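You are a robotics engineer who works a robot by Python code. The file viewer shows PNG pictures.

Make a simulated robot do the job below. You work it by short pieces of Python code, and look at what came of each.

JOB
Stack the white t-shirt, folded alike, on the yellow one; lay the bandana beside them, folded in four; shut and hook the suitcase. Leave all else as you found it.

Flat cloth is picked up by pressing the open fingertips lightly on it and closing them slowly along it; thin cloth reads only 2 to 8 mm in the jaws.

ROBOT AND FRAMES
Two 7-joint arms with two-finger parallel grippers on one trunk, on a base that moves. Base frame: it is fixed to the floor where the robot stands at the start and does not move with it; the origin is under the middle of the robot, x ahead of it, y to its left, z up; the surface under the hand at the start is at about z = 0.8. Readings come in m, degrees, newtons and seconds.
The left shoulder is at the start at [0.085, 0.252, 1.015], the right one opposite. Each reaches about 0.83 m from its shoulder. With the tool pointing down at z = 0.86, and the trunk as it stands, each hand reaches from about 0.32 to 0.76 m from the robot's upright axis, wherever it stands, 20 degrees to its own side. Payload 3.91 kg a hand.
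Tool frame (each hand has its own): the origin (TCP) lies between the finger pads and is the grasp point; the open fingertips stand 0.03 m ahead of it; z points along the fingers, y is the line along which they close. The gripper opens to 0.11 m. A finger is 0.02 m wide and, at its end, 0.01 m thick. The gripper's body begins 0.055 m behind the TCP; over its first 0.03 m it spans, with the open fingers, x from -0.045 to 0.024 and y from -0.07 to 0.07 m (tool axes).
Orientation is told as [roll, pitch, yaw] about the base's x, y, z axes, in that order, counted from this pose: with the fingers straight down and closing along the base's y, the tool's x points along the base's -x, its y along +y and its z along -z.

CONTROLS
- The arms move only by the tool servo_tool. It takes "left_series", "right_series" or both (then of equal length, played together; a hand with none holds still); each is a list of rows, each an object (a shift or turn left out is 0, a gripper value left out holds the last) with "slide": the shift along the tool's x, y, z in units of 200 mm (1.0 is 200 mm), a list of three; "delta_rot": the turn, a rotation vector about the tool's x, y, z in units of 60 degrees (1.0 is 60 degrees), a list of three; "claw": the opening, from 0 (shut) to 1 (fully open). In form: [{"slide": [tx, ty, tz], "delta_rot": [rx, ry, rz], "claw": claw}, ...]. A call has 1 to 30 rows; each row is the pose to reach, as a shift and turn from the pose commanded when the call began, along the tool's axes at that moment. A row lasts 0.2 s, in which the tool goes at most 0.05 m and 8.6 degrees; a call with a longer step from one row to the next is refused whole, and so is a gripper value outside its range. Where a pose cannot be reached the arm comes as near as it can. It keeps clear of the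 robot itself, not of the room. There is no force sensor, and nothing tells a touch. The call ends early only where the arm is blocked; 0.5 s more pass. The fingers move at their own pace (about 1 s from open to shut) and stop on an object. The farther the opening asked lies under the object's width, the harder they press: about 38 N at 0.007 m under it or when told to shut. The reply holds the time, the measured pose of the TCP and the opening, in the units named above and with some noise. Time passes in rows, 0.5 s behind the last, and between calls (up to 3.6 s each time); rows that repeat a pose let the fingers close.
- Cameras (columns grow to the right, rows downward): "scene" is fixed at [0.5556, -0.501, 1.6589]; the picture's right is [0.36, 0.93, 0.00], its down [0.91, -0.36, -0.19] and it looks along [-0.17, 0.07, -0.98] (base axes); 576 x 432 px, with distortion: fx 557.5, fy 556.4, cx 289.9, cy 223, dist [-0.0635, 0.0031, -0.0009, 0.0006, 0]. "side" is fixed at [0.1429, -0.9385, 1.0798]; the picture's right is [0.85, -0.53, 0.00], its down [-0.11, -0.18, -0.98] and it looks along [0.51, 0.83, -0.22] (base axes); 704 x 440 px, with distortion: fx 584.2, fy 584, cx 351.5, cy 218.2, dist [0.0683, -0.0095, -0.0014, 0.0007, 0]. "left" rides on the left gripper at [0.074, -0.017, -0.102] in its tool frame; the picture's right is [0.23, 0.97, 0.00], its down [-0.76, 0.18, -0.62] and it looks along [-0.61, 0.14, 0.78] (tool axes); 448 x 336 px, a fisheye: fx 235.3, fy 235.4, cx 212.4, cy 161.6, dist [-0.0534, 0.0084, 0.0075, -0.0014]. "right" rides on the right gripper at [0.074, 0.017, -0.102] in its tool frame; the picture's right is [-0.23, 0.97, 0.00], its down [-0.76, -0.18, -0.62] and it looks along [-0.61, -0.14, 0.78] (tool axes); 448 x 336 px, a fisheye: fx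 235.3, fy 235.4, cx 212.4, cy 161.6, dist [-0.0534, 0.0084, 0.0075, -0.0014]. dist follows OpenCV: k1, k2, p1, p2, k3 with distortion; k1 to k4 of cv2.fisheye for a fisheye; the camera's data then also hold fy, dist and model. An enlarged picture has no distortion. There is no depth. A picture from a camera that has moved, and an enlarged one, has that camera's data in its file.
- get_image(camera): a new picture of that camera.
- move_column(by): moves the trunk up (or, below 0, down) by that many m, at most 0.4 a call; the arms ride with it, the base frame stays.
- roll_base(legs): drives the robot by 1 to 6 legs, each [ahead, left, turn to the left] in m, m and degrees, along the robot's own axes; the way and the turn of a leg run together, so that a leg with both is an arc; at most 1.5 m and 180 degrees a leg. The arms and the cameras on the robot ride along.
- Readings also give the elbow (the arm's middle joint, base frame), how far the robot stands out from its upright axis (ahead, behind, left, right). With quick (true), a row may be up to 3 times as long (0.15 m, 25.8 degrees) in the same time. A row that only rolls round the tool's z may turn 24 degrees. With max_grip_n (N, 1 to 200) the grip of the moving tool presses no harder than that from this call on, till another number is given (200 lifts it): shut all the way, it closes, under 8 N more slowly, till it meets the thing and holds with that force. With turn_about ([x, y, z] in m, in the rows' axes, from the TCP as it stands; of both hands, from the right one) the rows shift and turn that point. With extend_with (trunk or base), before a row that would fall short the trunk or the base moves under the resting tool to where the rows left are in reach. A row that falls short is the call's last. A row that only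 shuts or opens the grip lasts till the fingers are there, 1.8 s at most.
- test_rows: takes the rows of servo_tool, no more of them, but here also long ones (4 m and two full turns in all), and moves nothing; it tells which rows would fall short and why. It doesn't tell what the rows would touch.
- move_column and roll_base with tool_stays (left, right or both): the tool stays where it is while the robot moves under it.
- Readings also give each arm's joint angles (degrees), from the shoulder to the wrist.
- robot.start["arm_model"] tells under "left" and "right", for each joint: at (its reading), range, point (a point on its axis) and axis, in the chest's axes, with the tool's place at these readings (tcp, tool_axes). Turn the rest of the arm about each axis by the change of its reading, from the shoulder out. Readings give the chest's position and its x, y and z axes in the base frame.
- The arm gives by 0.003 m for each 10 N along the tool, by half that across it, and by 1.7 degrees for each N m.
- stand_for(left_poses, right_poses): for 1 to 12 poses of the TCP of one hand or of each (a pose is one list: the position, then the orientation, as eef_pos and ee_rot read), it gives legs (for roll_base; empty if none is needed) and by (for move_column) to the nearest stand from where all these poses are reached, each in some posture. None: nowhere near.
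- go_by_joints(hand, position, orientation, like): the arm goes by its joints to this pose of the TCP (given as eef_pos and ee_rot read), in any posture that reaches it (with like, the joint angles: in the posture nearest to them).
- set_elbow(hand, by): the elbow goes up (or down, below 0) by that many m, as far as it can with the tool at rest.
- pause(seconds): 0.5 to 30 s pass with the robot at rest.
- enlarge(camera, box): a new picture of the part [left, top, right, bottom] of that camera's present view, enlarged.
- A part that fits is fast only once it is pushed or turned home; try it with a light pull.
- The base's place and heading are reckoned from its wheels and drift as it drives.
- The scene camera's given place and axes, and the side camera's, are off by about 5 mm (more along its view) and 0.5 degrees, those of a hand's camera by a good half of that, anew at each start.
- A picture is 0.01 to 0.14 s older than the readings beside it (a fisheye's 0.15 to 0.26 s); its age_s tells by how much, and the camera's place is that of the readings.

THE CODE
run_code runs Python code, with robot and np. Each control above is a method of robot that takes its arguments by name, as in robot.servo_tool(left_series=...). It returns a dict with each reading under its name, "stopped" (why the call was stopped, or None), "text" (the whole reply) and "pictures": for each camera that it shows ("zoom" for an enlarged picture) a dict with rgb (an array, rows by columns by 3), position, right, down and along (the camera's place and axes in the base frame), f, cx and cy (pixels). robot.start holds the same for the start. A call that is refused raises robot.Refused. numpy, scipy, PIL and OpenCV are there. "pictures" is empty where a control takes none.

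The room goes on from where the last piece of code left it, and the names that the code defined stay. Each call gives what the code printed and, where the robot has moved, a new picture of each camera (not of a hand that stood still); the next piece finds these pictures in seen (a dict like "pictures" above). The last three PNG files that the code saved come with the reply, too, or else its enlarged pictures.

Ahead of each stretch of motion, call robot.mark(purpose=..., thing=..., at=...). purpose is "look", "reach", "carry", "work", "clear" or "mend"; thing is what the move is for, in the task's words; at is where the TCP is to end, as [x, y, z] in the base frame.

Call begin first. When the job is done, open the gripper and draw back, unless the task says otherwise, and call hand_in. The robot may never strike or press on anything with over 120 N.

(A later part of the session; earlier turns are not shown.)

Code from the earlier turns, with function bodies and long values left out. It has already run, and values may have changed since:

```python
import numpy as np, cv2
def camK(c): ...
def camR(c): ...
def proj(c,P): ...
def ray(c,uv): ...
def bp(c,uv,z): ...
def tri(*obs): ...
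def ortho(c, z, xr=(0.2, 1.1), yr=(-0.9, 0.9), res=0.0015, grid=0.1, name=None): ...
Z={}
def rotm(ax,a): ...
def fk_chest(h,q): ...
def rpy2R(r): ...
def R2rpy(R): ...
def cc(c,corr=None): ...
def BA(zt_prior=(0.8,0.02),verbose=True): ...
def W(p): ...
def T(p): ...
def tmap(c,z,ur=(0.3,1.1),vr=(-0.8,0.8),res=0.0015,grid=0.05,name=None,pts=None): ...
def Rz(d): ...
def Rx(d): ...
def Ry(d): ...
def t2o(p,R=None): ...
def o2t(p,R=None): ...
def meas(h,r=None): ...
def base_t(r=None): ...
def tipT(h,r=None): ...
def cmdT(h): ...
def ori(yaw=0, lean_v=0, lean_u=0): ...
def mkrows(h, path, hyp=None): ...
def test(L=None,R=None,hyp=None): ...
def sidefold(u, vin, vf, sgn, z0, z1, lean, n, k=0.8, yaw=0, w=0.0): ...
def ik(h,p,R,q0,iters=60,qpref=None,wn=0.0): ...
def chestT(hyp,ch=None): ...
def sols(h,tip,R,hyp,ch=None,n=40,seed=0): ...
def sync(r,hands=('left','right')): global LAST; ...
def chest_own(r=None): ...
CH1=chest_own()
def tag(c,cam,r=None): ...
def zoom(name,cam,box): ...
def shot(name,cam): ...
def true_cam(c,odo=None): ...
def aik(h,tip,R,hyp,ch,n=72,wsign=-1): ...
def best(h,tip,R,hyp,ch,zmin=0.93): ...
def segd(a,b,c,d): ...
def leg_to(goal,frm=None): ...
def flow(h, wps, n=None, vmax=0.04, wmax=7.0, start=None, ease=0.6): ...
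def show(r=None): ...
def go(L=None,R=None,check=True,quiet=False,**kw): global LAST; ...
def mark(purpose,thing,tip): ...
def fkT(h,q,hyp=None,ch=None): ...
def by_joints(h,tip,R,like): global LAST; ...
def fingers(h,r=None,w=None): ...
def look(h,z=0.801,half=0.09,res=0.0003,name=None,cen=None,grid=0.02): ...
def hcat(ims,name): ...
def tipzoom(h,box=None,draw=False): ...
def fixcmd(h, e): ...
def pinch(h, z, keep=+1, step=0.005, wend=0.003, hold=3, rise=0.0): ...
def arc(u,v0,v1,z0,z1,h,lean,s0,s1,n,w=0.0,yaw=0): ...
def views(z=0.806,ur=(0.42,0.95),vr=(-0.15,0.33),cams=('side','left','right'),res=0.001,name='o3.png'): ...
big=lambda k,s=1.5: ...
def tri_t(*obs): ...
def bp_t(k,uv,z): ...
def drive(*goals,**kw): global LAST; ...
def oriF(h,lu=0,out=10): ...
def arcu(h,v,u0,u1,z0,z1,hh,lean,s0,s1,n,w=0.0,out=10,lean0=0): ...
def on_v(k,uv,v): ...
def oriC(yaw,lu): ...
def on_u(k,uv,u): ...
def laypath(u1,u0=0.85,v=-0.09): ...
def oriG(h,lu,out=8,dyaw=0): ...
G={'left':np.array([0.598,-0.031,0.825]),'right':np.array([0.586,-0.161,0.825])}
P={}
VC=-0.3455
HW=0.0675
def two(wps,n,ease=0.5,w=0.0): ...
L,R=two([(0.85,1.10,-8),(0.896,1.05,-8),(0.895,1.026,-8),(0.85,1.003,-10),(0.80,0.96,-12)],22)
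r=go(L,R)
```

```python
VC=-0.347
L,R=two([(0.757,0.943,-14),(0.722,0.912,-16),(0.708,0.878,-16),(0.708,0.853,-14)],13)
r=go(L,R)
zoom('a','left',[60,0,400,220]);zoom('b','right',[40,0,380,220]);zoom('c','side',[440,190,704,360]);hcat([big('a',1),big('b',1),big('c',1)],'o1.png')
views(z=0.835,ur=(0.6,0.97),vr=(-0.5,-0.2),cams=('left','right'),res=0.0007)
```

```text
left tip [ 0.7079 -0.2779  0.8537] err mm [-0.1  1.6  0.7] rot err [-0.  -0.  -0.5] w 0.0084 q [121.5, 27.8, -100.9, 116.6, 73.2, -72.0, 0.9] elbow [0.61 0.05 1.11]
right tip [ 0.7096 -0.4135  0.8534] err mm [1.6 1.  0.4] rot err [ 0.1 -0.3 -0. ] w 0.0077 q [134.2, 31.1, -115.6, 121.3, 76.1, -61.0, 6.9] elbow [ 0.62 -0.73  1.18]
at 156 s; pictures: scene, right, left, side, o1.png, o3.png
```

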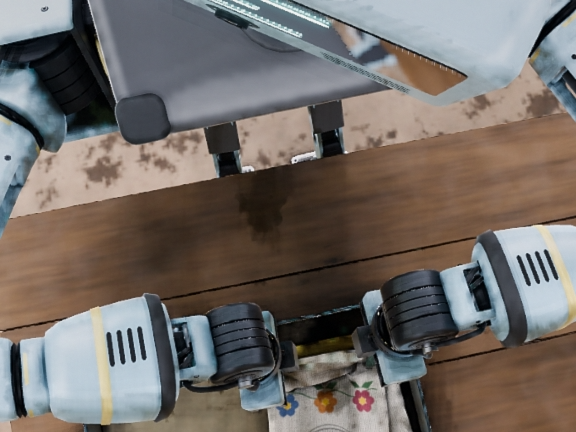

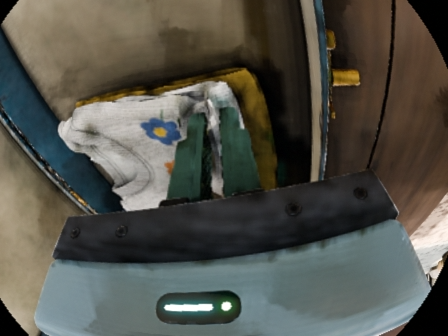

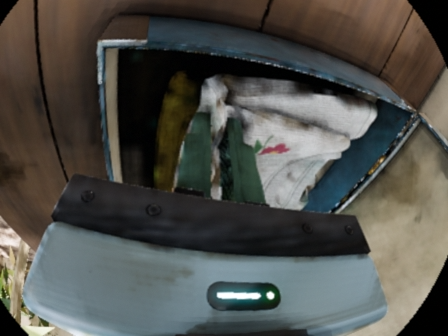

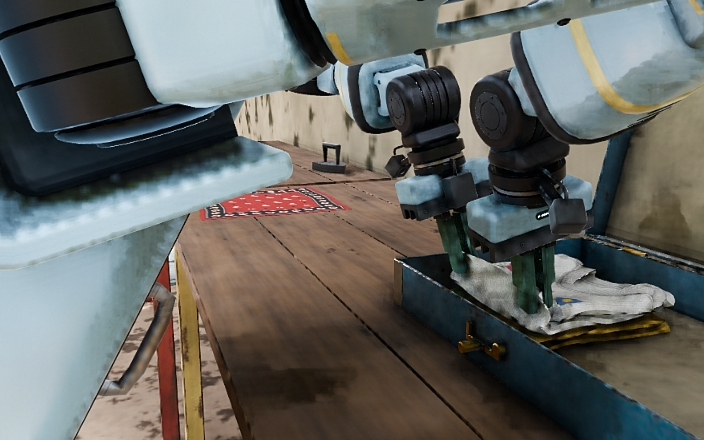

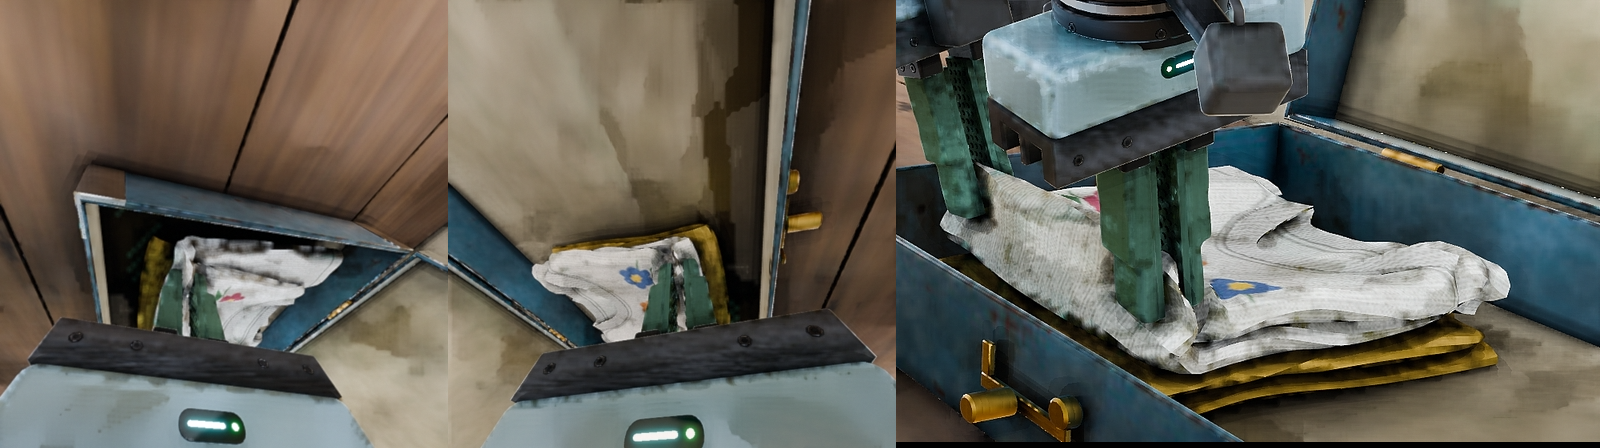

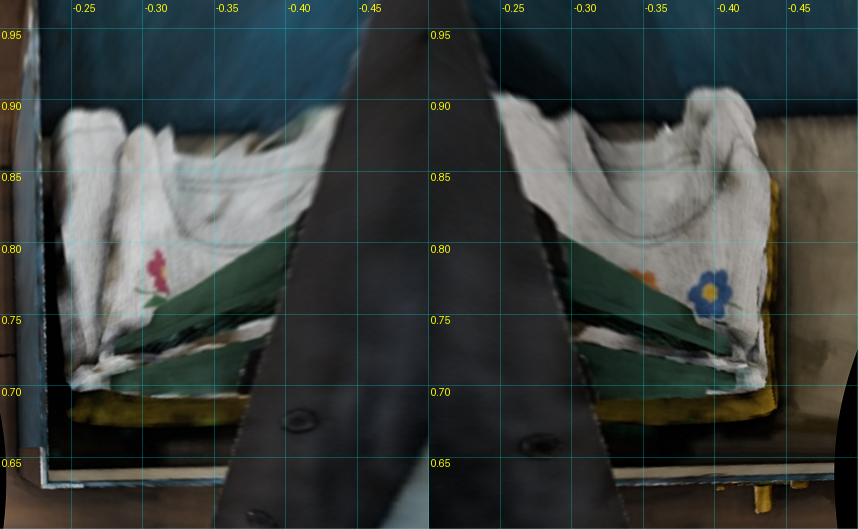

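```python
zoom('a','scene',[255,325,420,432]);zoom('b','left',[190,50,400,220]);hcat([big('a',1.3),big('b',1.3)],'o1.png')
```

```text
at 156 s; pictures: o1.png
```

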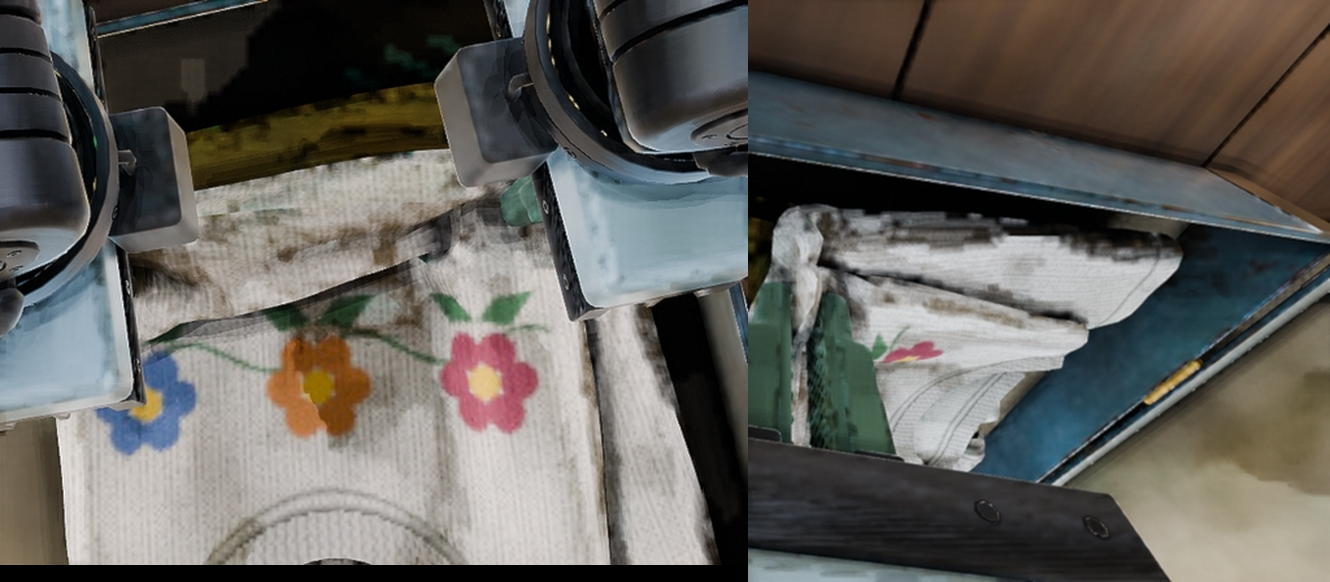

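```python
mark('clear','white t-shirt',[0.69,-0.414,0.92])
L,R=two([(0.716,0.85,-14)],2,ease=0)
L2=[];R2=[]
for u,z,lu,w in[(0.713,0.85,-13,0.012),(0.71,0.849,-12,0.022),(0.705,0.849,-10,0.022),(0.697,0.849,-8,0.022),(0.688,0.849,-5,0.022),(0.679,0.849,-3,0.022),(0.673,0.85,0,0.022),(0.672,0.858,0,0.022),(0.672,0.875,0,0.022),(0.678,0.898,0,0.022),(0.69,0.915,0,0.022),(0.695,0.92,0,0.022)]:
    L2.append((np.array([u,VC+HW,z]),oriG('left',lu,8),w));R2.append((np.array([u,VC-HW,z]),oriG('right',lu,8),w))
r=go(L+L2,R+R2)
zoom('a','left',[60,0,400,220]);zoom('b','right',[40,0,380,220]);zoom('c','side',[440,210,704,370]);hcat([big('a',1),big('b',1),big('c',1)],'o1.png')
views(z=0.838,ur=(0.6,0.97),vr=(-0.5,-0.2),cams=('scene','left','right'),res=0.0007)
```

```text
left tip [ 0.6951 -0.2781  0.9203] err mm [0.1 1.4 0.3] rot err [-0.2  0.  -0.1] w 0.0217 q [126.2, 27.2, -93.2, 108.5, 97.6, -80.0, -11.3] elbow [0.61 0.05 1.14]
right tip [ 0.6963 -0.4132  0.9203] err mm [1.3 1.3 0.3] rot err [-0.1 -0.2  0.1] w 0.0217 q [139.2, 32.1, -108.5, 113.5, 104.3, -68.9, -11.4] elbow [ 0.61 -0.74  1.2 ]
at 159 s; pictures: scene, right, left, side, o1.png, o3.png
```

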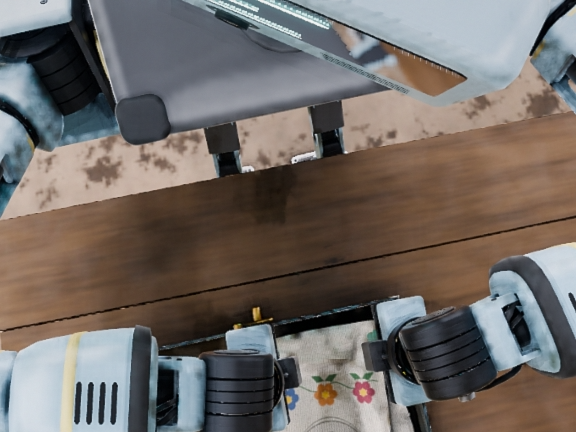

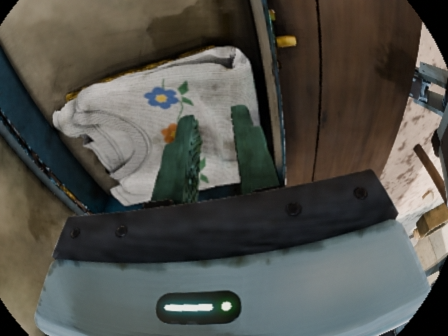

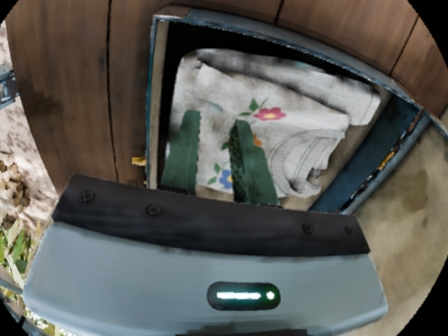

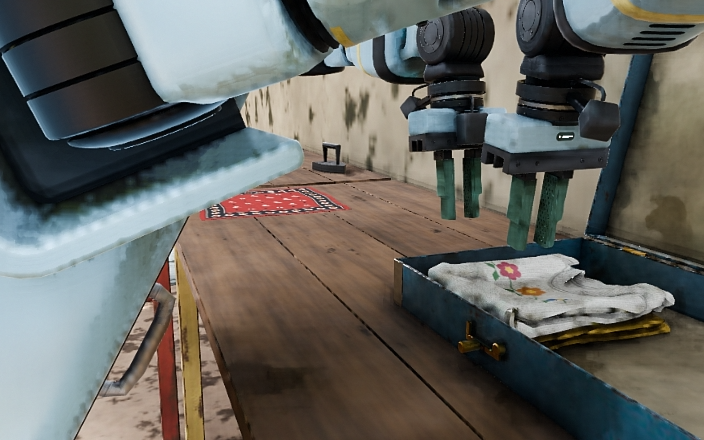

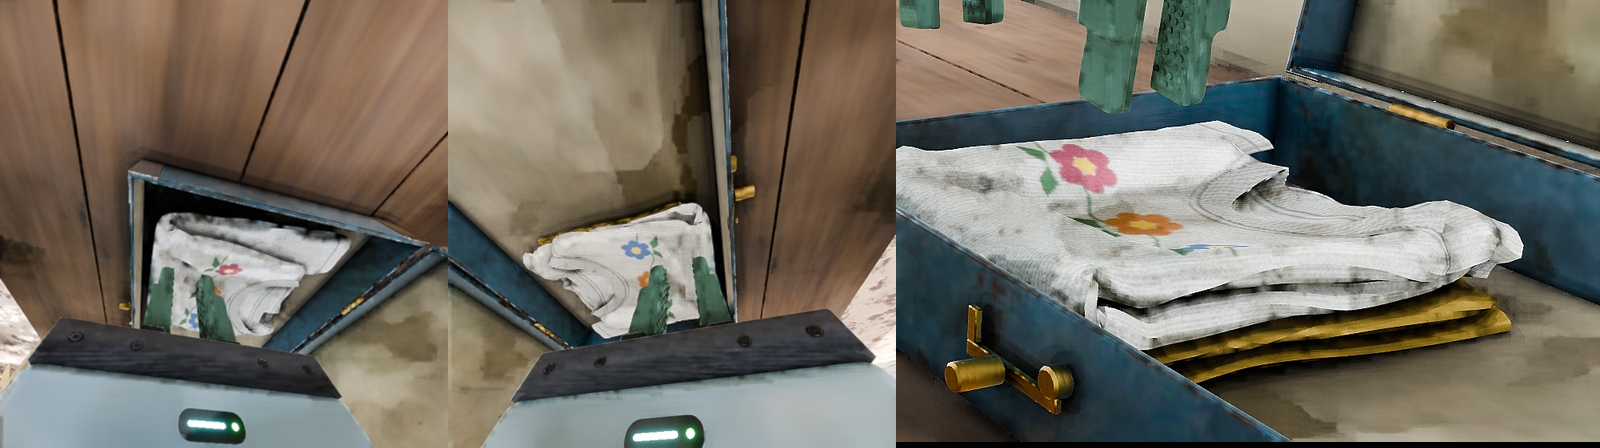

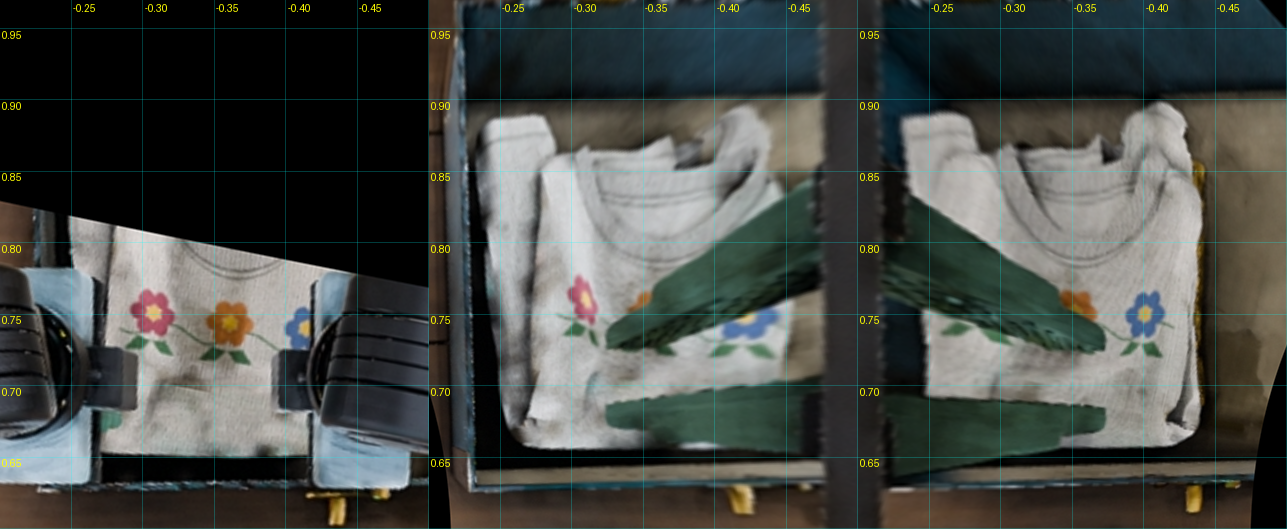

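```python
zoom('a','left',[235,60,395,210]);zoom('b','right',[40,60,200,215]);zoom('c','side',[480,235,690,345])
hcat([big('a',1.5),big('b',1.5)],'o1.png');big('c',1.5).save('o2.png')
```

```text
at 159 s; pictures: o1.png, o2.png
```

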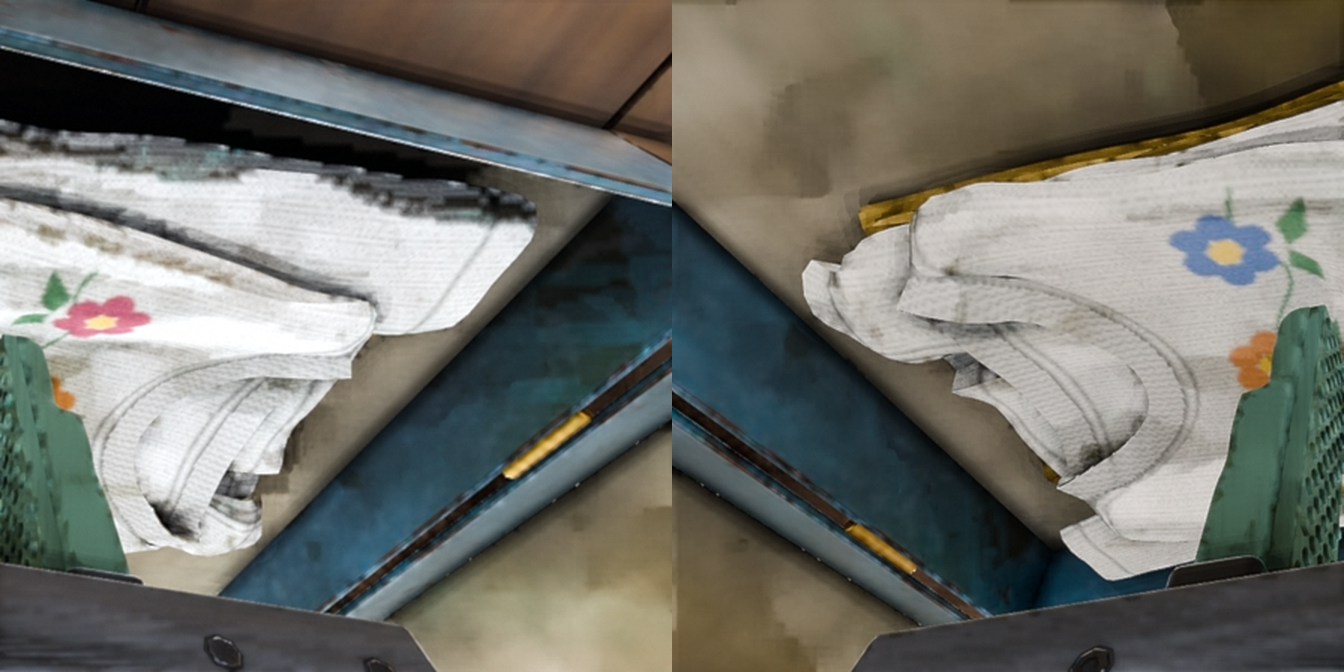

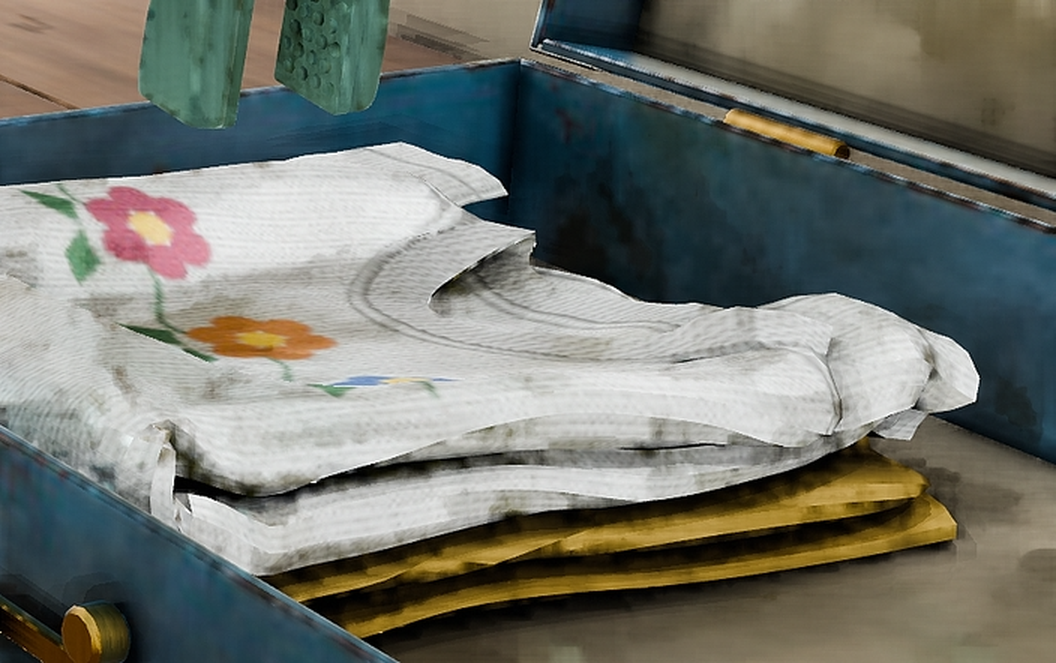

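```python
def t15(*o): return tri_t(*[(k,u/1.5,v/1.5) for k,u,v in o])
for k in'ab': Z[k]['odo']=np.array([0.004,0.001,0])
print('pink',t15(('a',100,323),('c',151,228)))
print('blue',t15(('b',553,252),('c',400,381)))
print('orange',t15(('b',590,362),('c',261,340)))
print('neckL',t15(('a',351,378),('b',385,484),('c',535,232)))
print('shoulderL',t15(('a',372,303),('c',420,178)))
print('hemL inner',t15(('a',447,328),('b',390,530),('c',508,193)))
print('hemL outer',t15(('a',536,222),('c',402,142)),t15(('a',536,222),('b',438,580)))
print('neckR',t15(('b',227,310),('c',755,308)),t15(('b',227,310),('a',197,537)))
print('shoulderR',t15(('b',240,215),('c',838,428)))
print('hemR',t15(('b',133,290),('c',978,385)))
print('yellow corner',t15(('b',188,208),('c',957,525)))
```

```text
pink (array([ 0.7527, -0.3043,  0.8512]), array([0.7, 0.7]))
blue (array([ 0.7428, -0.4071,  0.8488]), array([0.3, 0.3]))
orange (array([ 0.7502, -0.3535,  0.8387]), array([1., 1.]))
neckL (array([ 0.8649, -0.3116,  0.8395]), array([0.1, 1.6, 1.6]))
shoulderL (array([ 0.8516, -0.2805,  0.8434]), array([5., 5.]))
hemL inner (array([ 0.8819, -0.2816,  0.84  ]), array([0.4, 2.7, 2.4]))
hemL outer (array([ 0.881 , -0.241 ,  0.8409]), array([3., 3.])) (array([ 0.8753, -0.2392,  0.8434]), array([0.7, 0.7]))
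neckR (array([ 0.8423, -0.4137,  0.8563]), array([5.9, 5.9])) (array([ 0.8522, -0.4139,  0.8501]), array([1.3, 1.3]))
shoulderR (array([ 0.8385, -0.4356,  0.8349]), array([0.3, 0.3]))
hemR (array([ 0.8988, -0.4186,  0.8303]), array([0.5, 0.5]))
yellow corner (array([ 0.8803, -0.4321,  0.8041]), array([1., 1.]))
at 159 s; pictures: none, as the robot has not moved
```

```python
mark('work','white t-shirt',[0.85,-0.404,0.836])
P={}
for h,p0,d in(('left',[0.829,-0.296],[0.023,0.015]),('right',[0.819,-0.419],[0.03,0.012])):
    Rm=oriG(h,-4,8);p0=np.array(p0);d=np.array(d)
    a=flow(h,[([p0[0]-0.02,p0[1],0.885],Rm,0.0),([p0[0],p0[1],0.86],Rm,0.0),([p0[0],p0[1],0.8345],Rm,0.0)],n=9,ease=0.8)
    a+=flow(h,[(np.r_[p0+d,0.833],Rm,0.0)],n=6,start=a[-1])
    a+=flow(h,[(np.r_[p0+d,0.86],Rm,0.0),(np.r_[p0+d-[0.03,0],0.92],Rm,0.0)],n=6,start=a[-1])
    P[h]=a
r=go(P['left'],P['right'])
zoom('c','side',[420,230,690,370]);big('c',1.5).save('o2.png')
views(z=0.84,ur=(0.6,0.97),vr=(-0.5,-0.2),cams=('scene','left','right'),res=0.0007)
```

```text
left tip [ 0.8217 -0.2788  0.9205] err mm [-0.3  2.2  0.5] rot err [ 0.1 -0.1 -0.4] w 0.0001 q [124.6, 18.5, -93.5, 80.5, 95.9, -80.3, -30.3] elbow [0.63 0.   1.14]
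right tip [ 0.8217 -0.4071  0.9202] err mm [ 2.7 -0.1  0.2] rot err [-0.   0.1  0.3] w 0.0 q [134.5, 23.8, -108.2, 86.3, 105.6, -70.5, -29.3] elbow [ 0.63 -0.69  1.19]
at 164 s; pictures: scene, right, left, side, o2.png, o3.png
```

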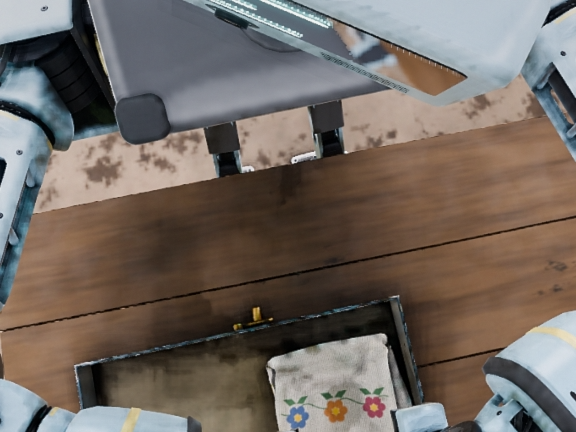

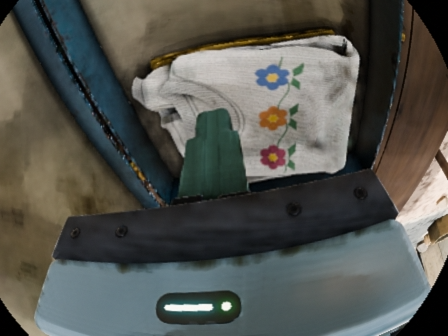

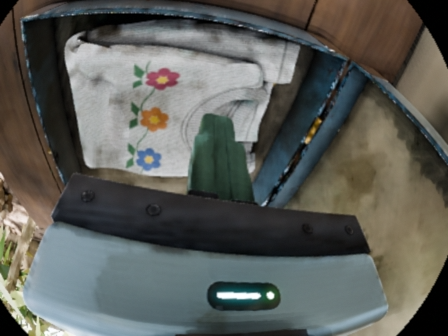

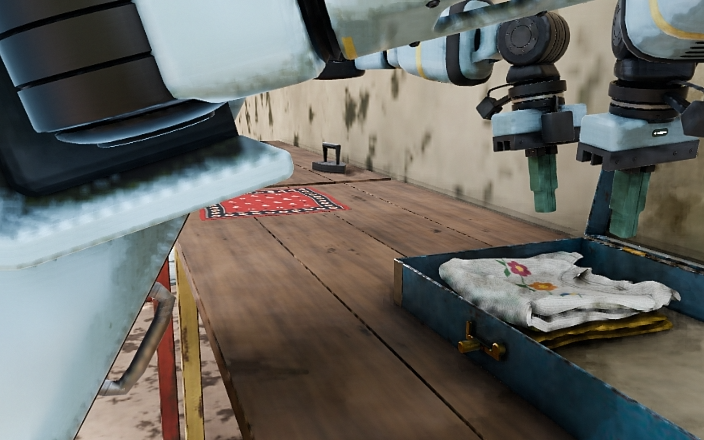

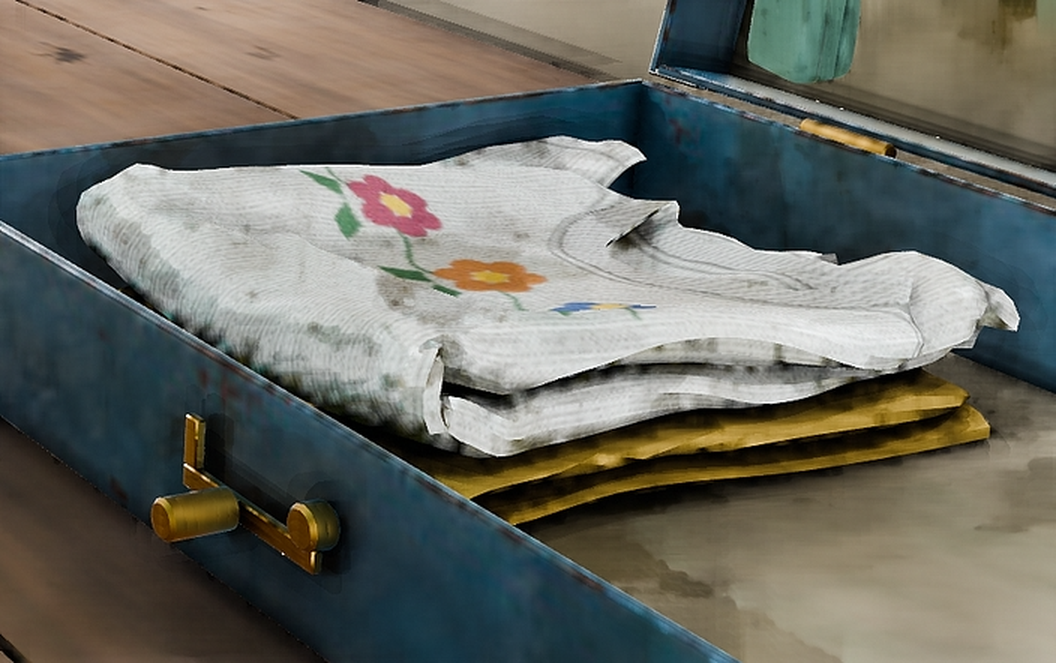

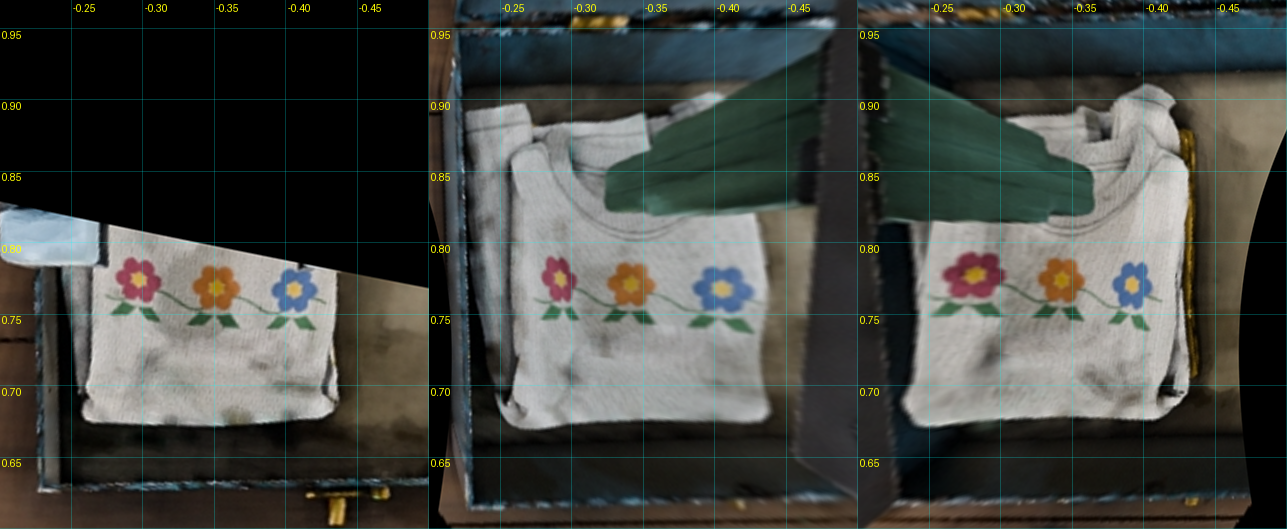

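```python
for u0 in(0.12,0.14,0.16):
    hyp=np.array([u0,0.53,0]);print(u0,[round(best('left',p,oriF('left',lu,0),hyp,CH1)[0]) for p,lu in(([0.47,0.685,0.85],0),([0.47,0.685,0.8],0),([0.765,0.685,0.81],10),([0.81,0.685,0.805],0))])
mark('reach','bandana',[0.47,0.68,0.8])
r=drive([0.135,0.53,0]);sync(r)
views(z=0.801,ur=(0.38,0.95),vr=(0.28,0.8),cams=('side','left','right'),res=0.001)
```

```text
0.12 [9, 11, 7, 3]
0.14 [5, 7, 16, 13]
0.16 [1, 4, 26, 23]
None [] base [0.1366 0.5384 0.3   ]
left tip [0.7116 0.5871 0.9202] err mm [-2.   3.7  0.2] rot err [ 0.1 -0.2 -0.3] w 0.0001 q [124.6, 18.5, -93.5, 80.4, 96.0, -80.3, -30.4] elbow [0.52 0.87 1.14]
right tip [0.7067 0.4596 0.9207] err mm [-0.4  2.1  0.7] rot err [ 0.  -0.   0.3] w 0.0 q [134.5, 23.9, -108.2, 86.4, 105.6, -70.5, -29.3] elbow [0.51 0.18 1.19]
at 172 s; pictures: scene, right, left, side, o3.png
```

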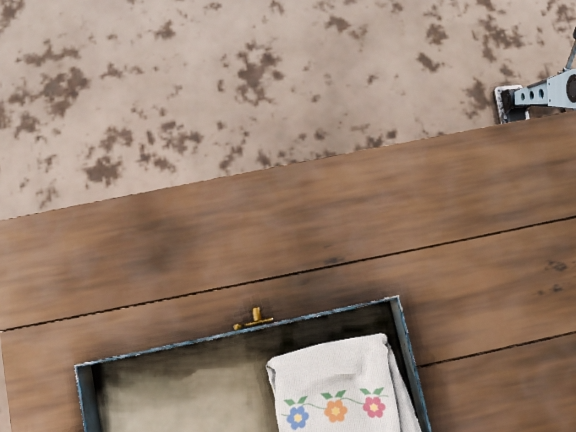

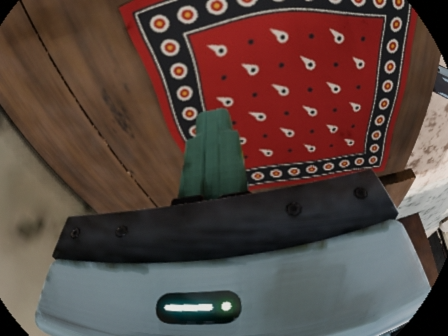

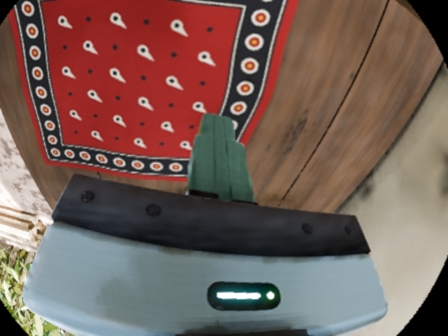

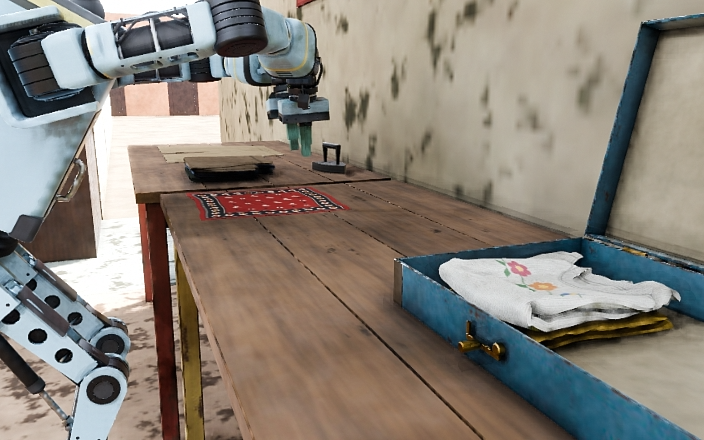

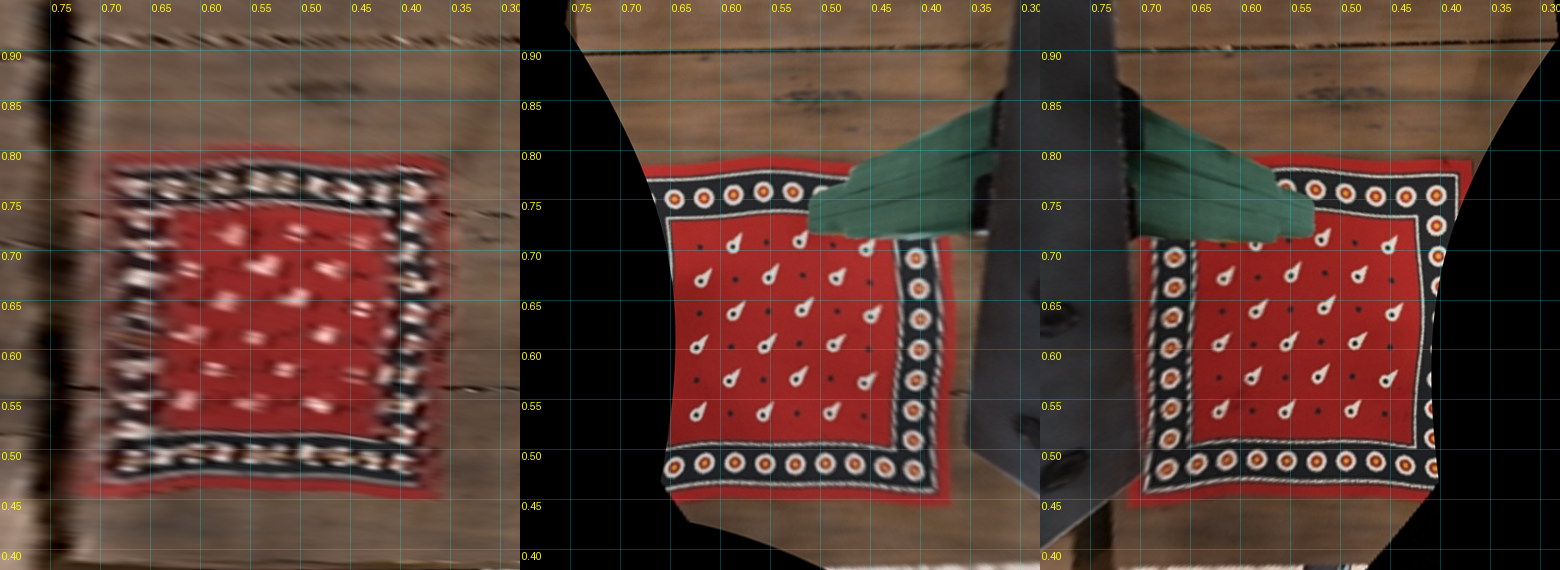

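```python
L=flow('left',[([0.55,0.67,0.875],oriF('left',0,3),0.03),([0.468,0.694,0.83],oriF('left',0,0),0.03)],n=10)
R=flow('right',[([0.55,0.405,0.875],oriF('right',0,3),0.03),([0.468,0.387,0.83],oriF('right',0,0),0.03)],n=10)
r=go(L,R)
hcat([look('left',z=0.801,half=0.06,res=0.0002,grid=0.01),look('right',z=0.801,half=0.06,res=0.0002,grid=0.01)],'o1.png')
```

```text
left tip [0.4668 0.694  0.8314] err mm [-1.2  0.   1.4] rot err [-0.1 -0.2  0. ] w 0.0301 q [119.8, 42.5, -104.2, 137.0, 80.3, -80.2, 4.9] elbow [0.46 1.   1.11]
right tip [0.4696 0.3858 0.8289] err mm [ 1.6 -1.2 -1.1] rot err [ 0.1 -0.1 -0.2] w 0.0303 q [135.0, 38.2, -121.0, 137.4, 83.0, -66.5, 7.9] elbow [0.47 0.1  1.17]
at 174 s; pictures: scene, right, left, side, o1.png
```

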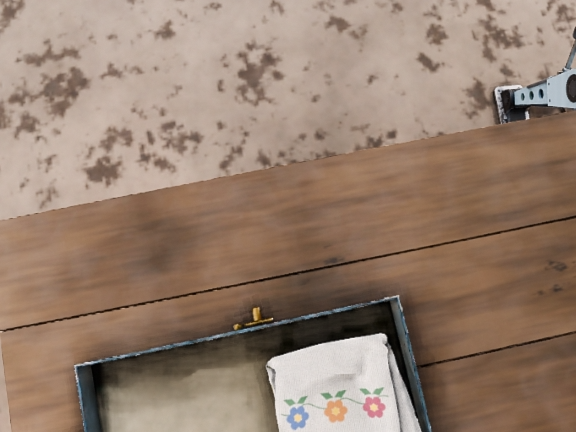

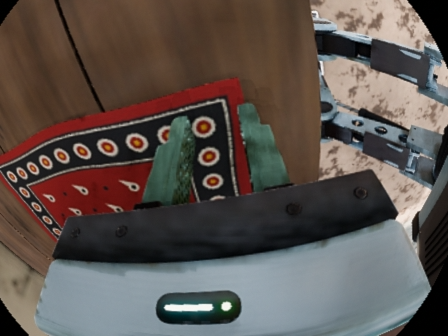

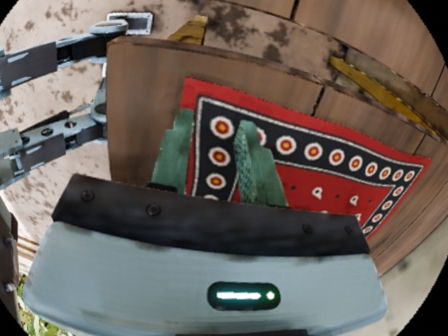

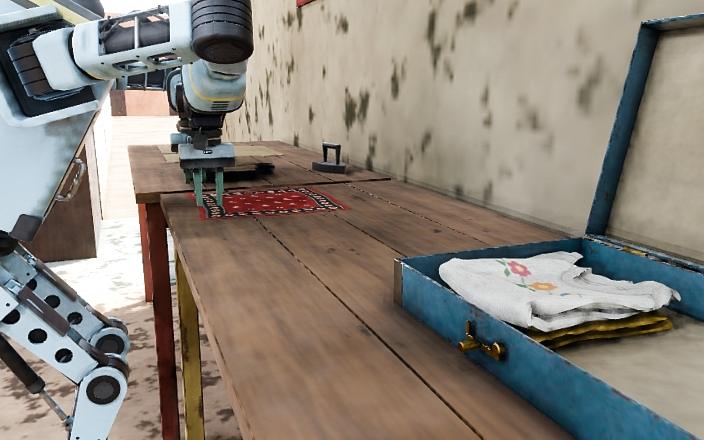

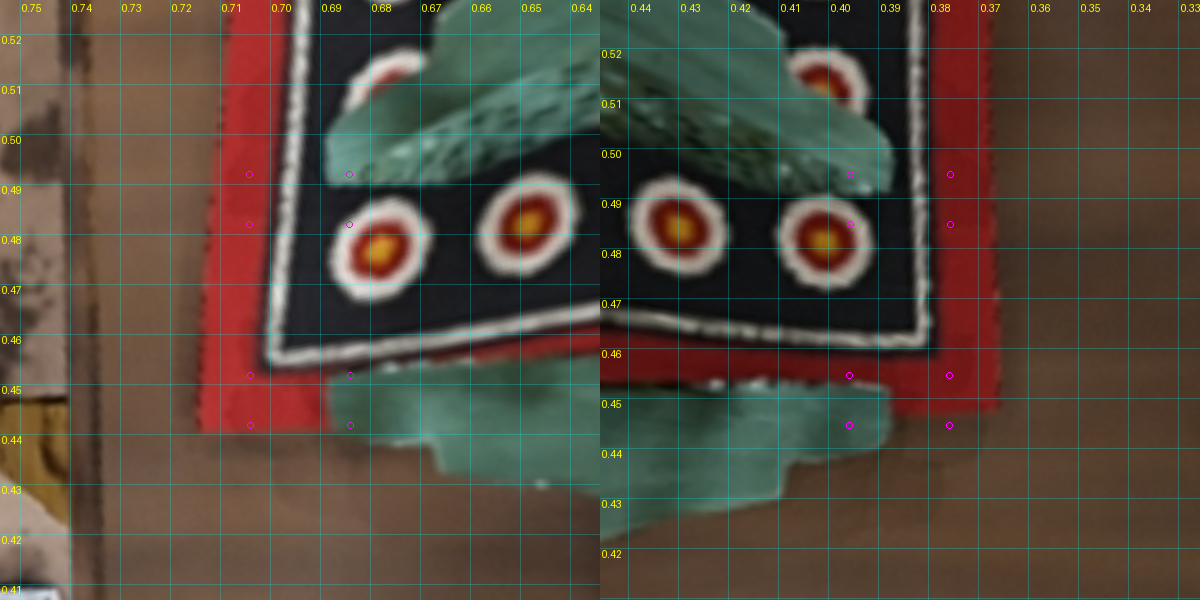

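```python
L=flow('left',[([0.4635,0.699,0.815],oriF('left',0,0),0.03),([0.4635,0.699,0.7985],oriF('left',0,0),0.03)],n=5,ease=1)
R=flow('right',[([0.467,0.382,0.815],oriF('right',0,0),0.03),([0.467,0.382,0.7995],oriF('right',0,0),0.03)],n=5,ease=1)
r=go(L,R)
a=[tipzoom('left'),tipzoom('right')];hcat(a,'o1.png')
```

```text
left tip [0.4638 0.6965 0.8017] err mm [ 0.3 -2.5  3.2] rot err [-0.1 -0.1  0. ] w 0.0301 q [115.9, 42.8, -106.9, 136.4, 74.5, -78.6, 5.0] elbow [0.46 1.   1.09]
right tip [0.4691 0.3824 0.8014] err mm [2.1 0.4 1.9] rot err [ 0.1 -0.3 -0.1] w 0.0302 q [131.2, 38.4, -123.4, 136.3, 77.5, -65.3, 8.4] elbow [0.48 0.1  1.15]
at 176 s; pictures: scene, right, left, side, o1.png
```

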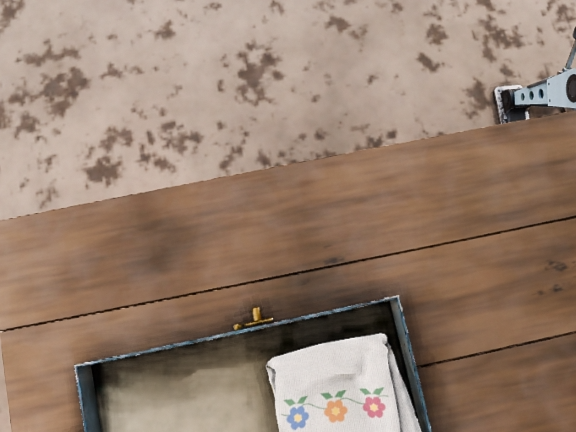

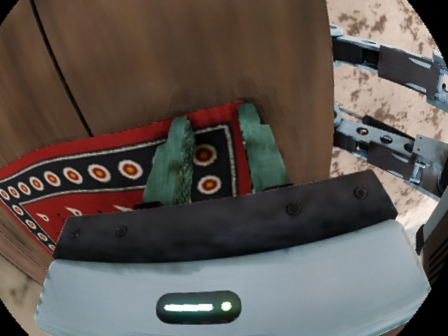

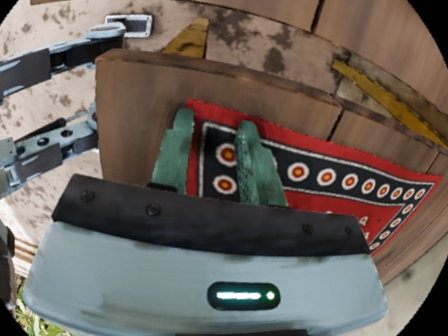

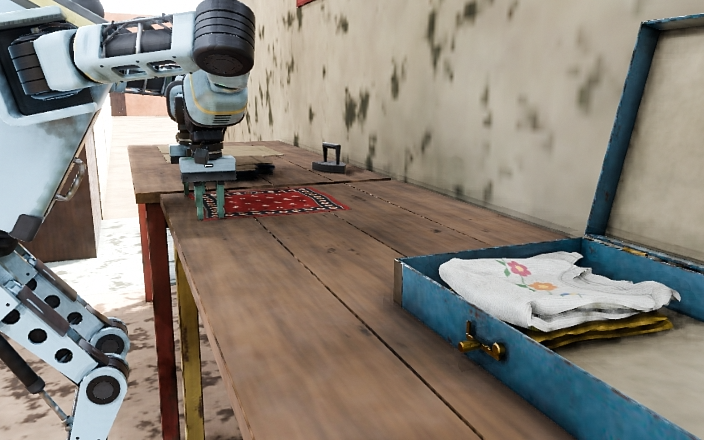

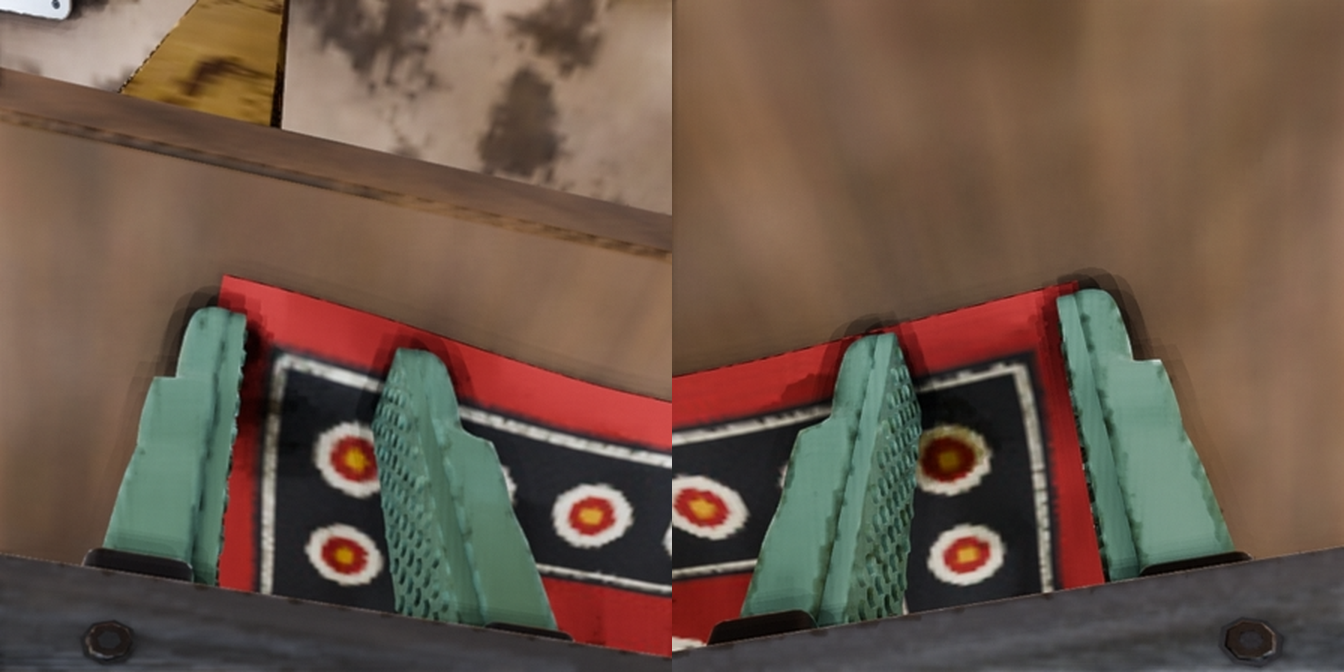

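```python
mark('work','bandana',[0.75,0.689,0.808])
r=go(pinch('left',0.7993,keep=1,wend=0.0015,hold=2),pinch('right',0.7997,keep=-1,wend=0.0015,hold=2))
hcat([tipzoom('left'),tipzoom('right')],'o1.png')
def arcb(h,v0,v1,u0,u1,s0,s1,n):
    P=[]
    for s in np.linspace(s0,s1,n+1)[1:]:
        a=np.pi*s
        P.append((np.array([(u0+u1)/2-(u1-u0)/2*np.cos(a),v0+(v1-v0)*s,0.802+0.007*s+0.10*np.sin(a)]),oriF(h,14*(3*s*s-2*s**3),0),0.0))
    return P
if min(r['left_width'],r['right_width'])>0.0005:
    r=go(arcb('left',0.699,0.69,0.477,0.744,0,0.92,17),arcb('right',0.382,0.379,0.48,0.75,0,0.92,17))
    hcat([look('left',z=0.801,half=0.09,res=0.0003,grid=0.02),look('right',z=0.801,half=0.09,res=0.0003,grid=0.02)],'o2.png')
```

```text
left tip [0.4765 0.6969 0.8003] err mm [-0.5 -2.1  1. ] rot err [-0.1 -0.2  0.1] w 0.0067 q [117.5, 42.3, -107.6, 134.0, 76.0, -77.4, 2.9] elbow [0.46 0.99 1.09]
right tip [0.4814 0.3804 0.801 ] err mm [ 0.9 -1.6  1.3] rot err [ 0.1 -0.2 -0. ] w 0.0069 q [131.5, 38.4, -122.9, 134.1, 79.2, -65.2, 5.7] elbow [0.48 0.1  1.16]
left tip [0.742  0.6881 0.8345] err mm [ 2.2 -2.6  1.2] rot err [-0.  -0.1 -0. ] w 0.0066 q [116.0, 13.7, -97.5, 50.2, 101.1, -92.8, -54.4] elbow [0.53 0.84 1.09]
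right tip [0.745  0.3782 0.8334] err mm [-0.8 -1.   0.1] rot err [ 0.  -0.1  0.3] w 0.0069 q [121.5, 14.7, -111.2, 51.1, 112.9, -87.0, -56.9] elbow [0.53 0.23 1.11]
at 182 s; pictures: scene, right, left, side, o1.png, o2.png
```

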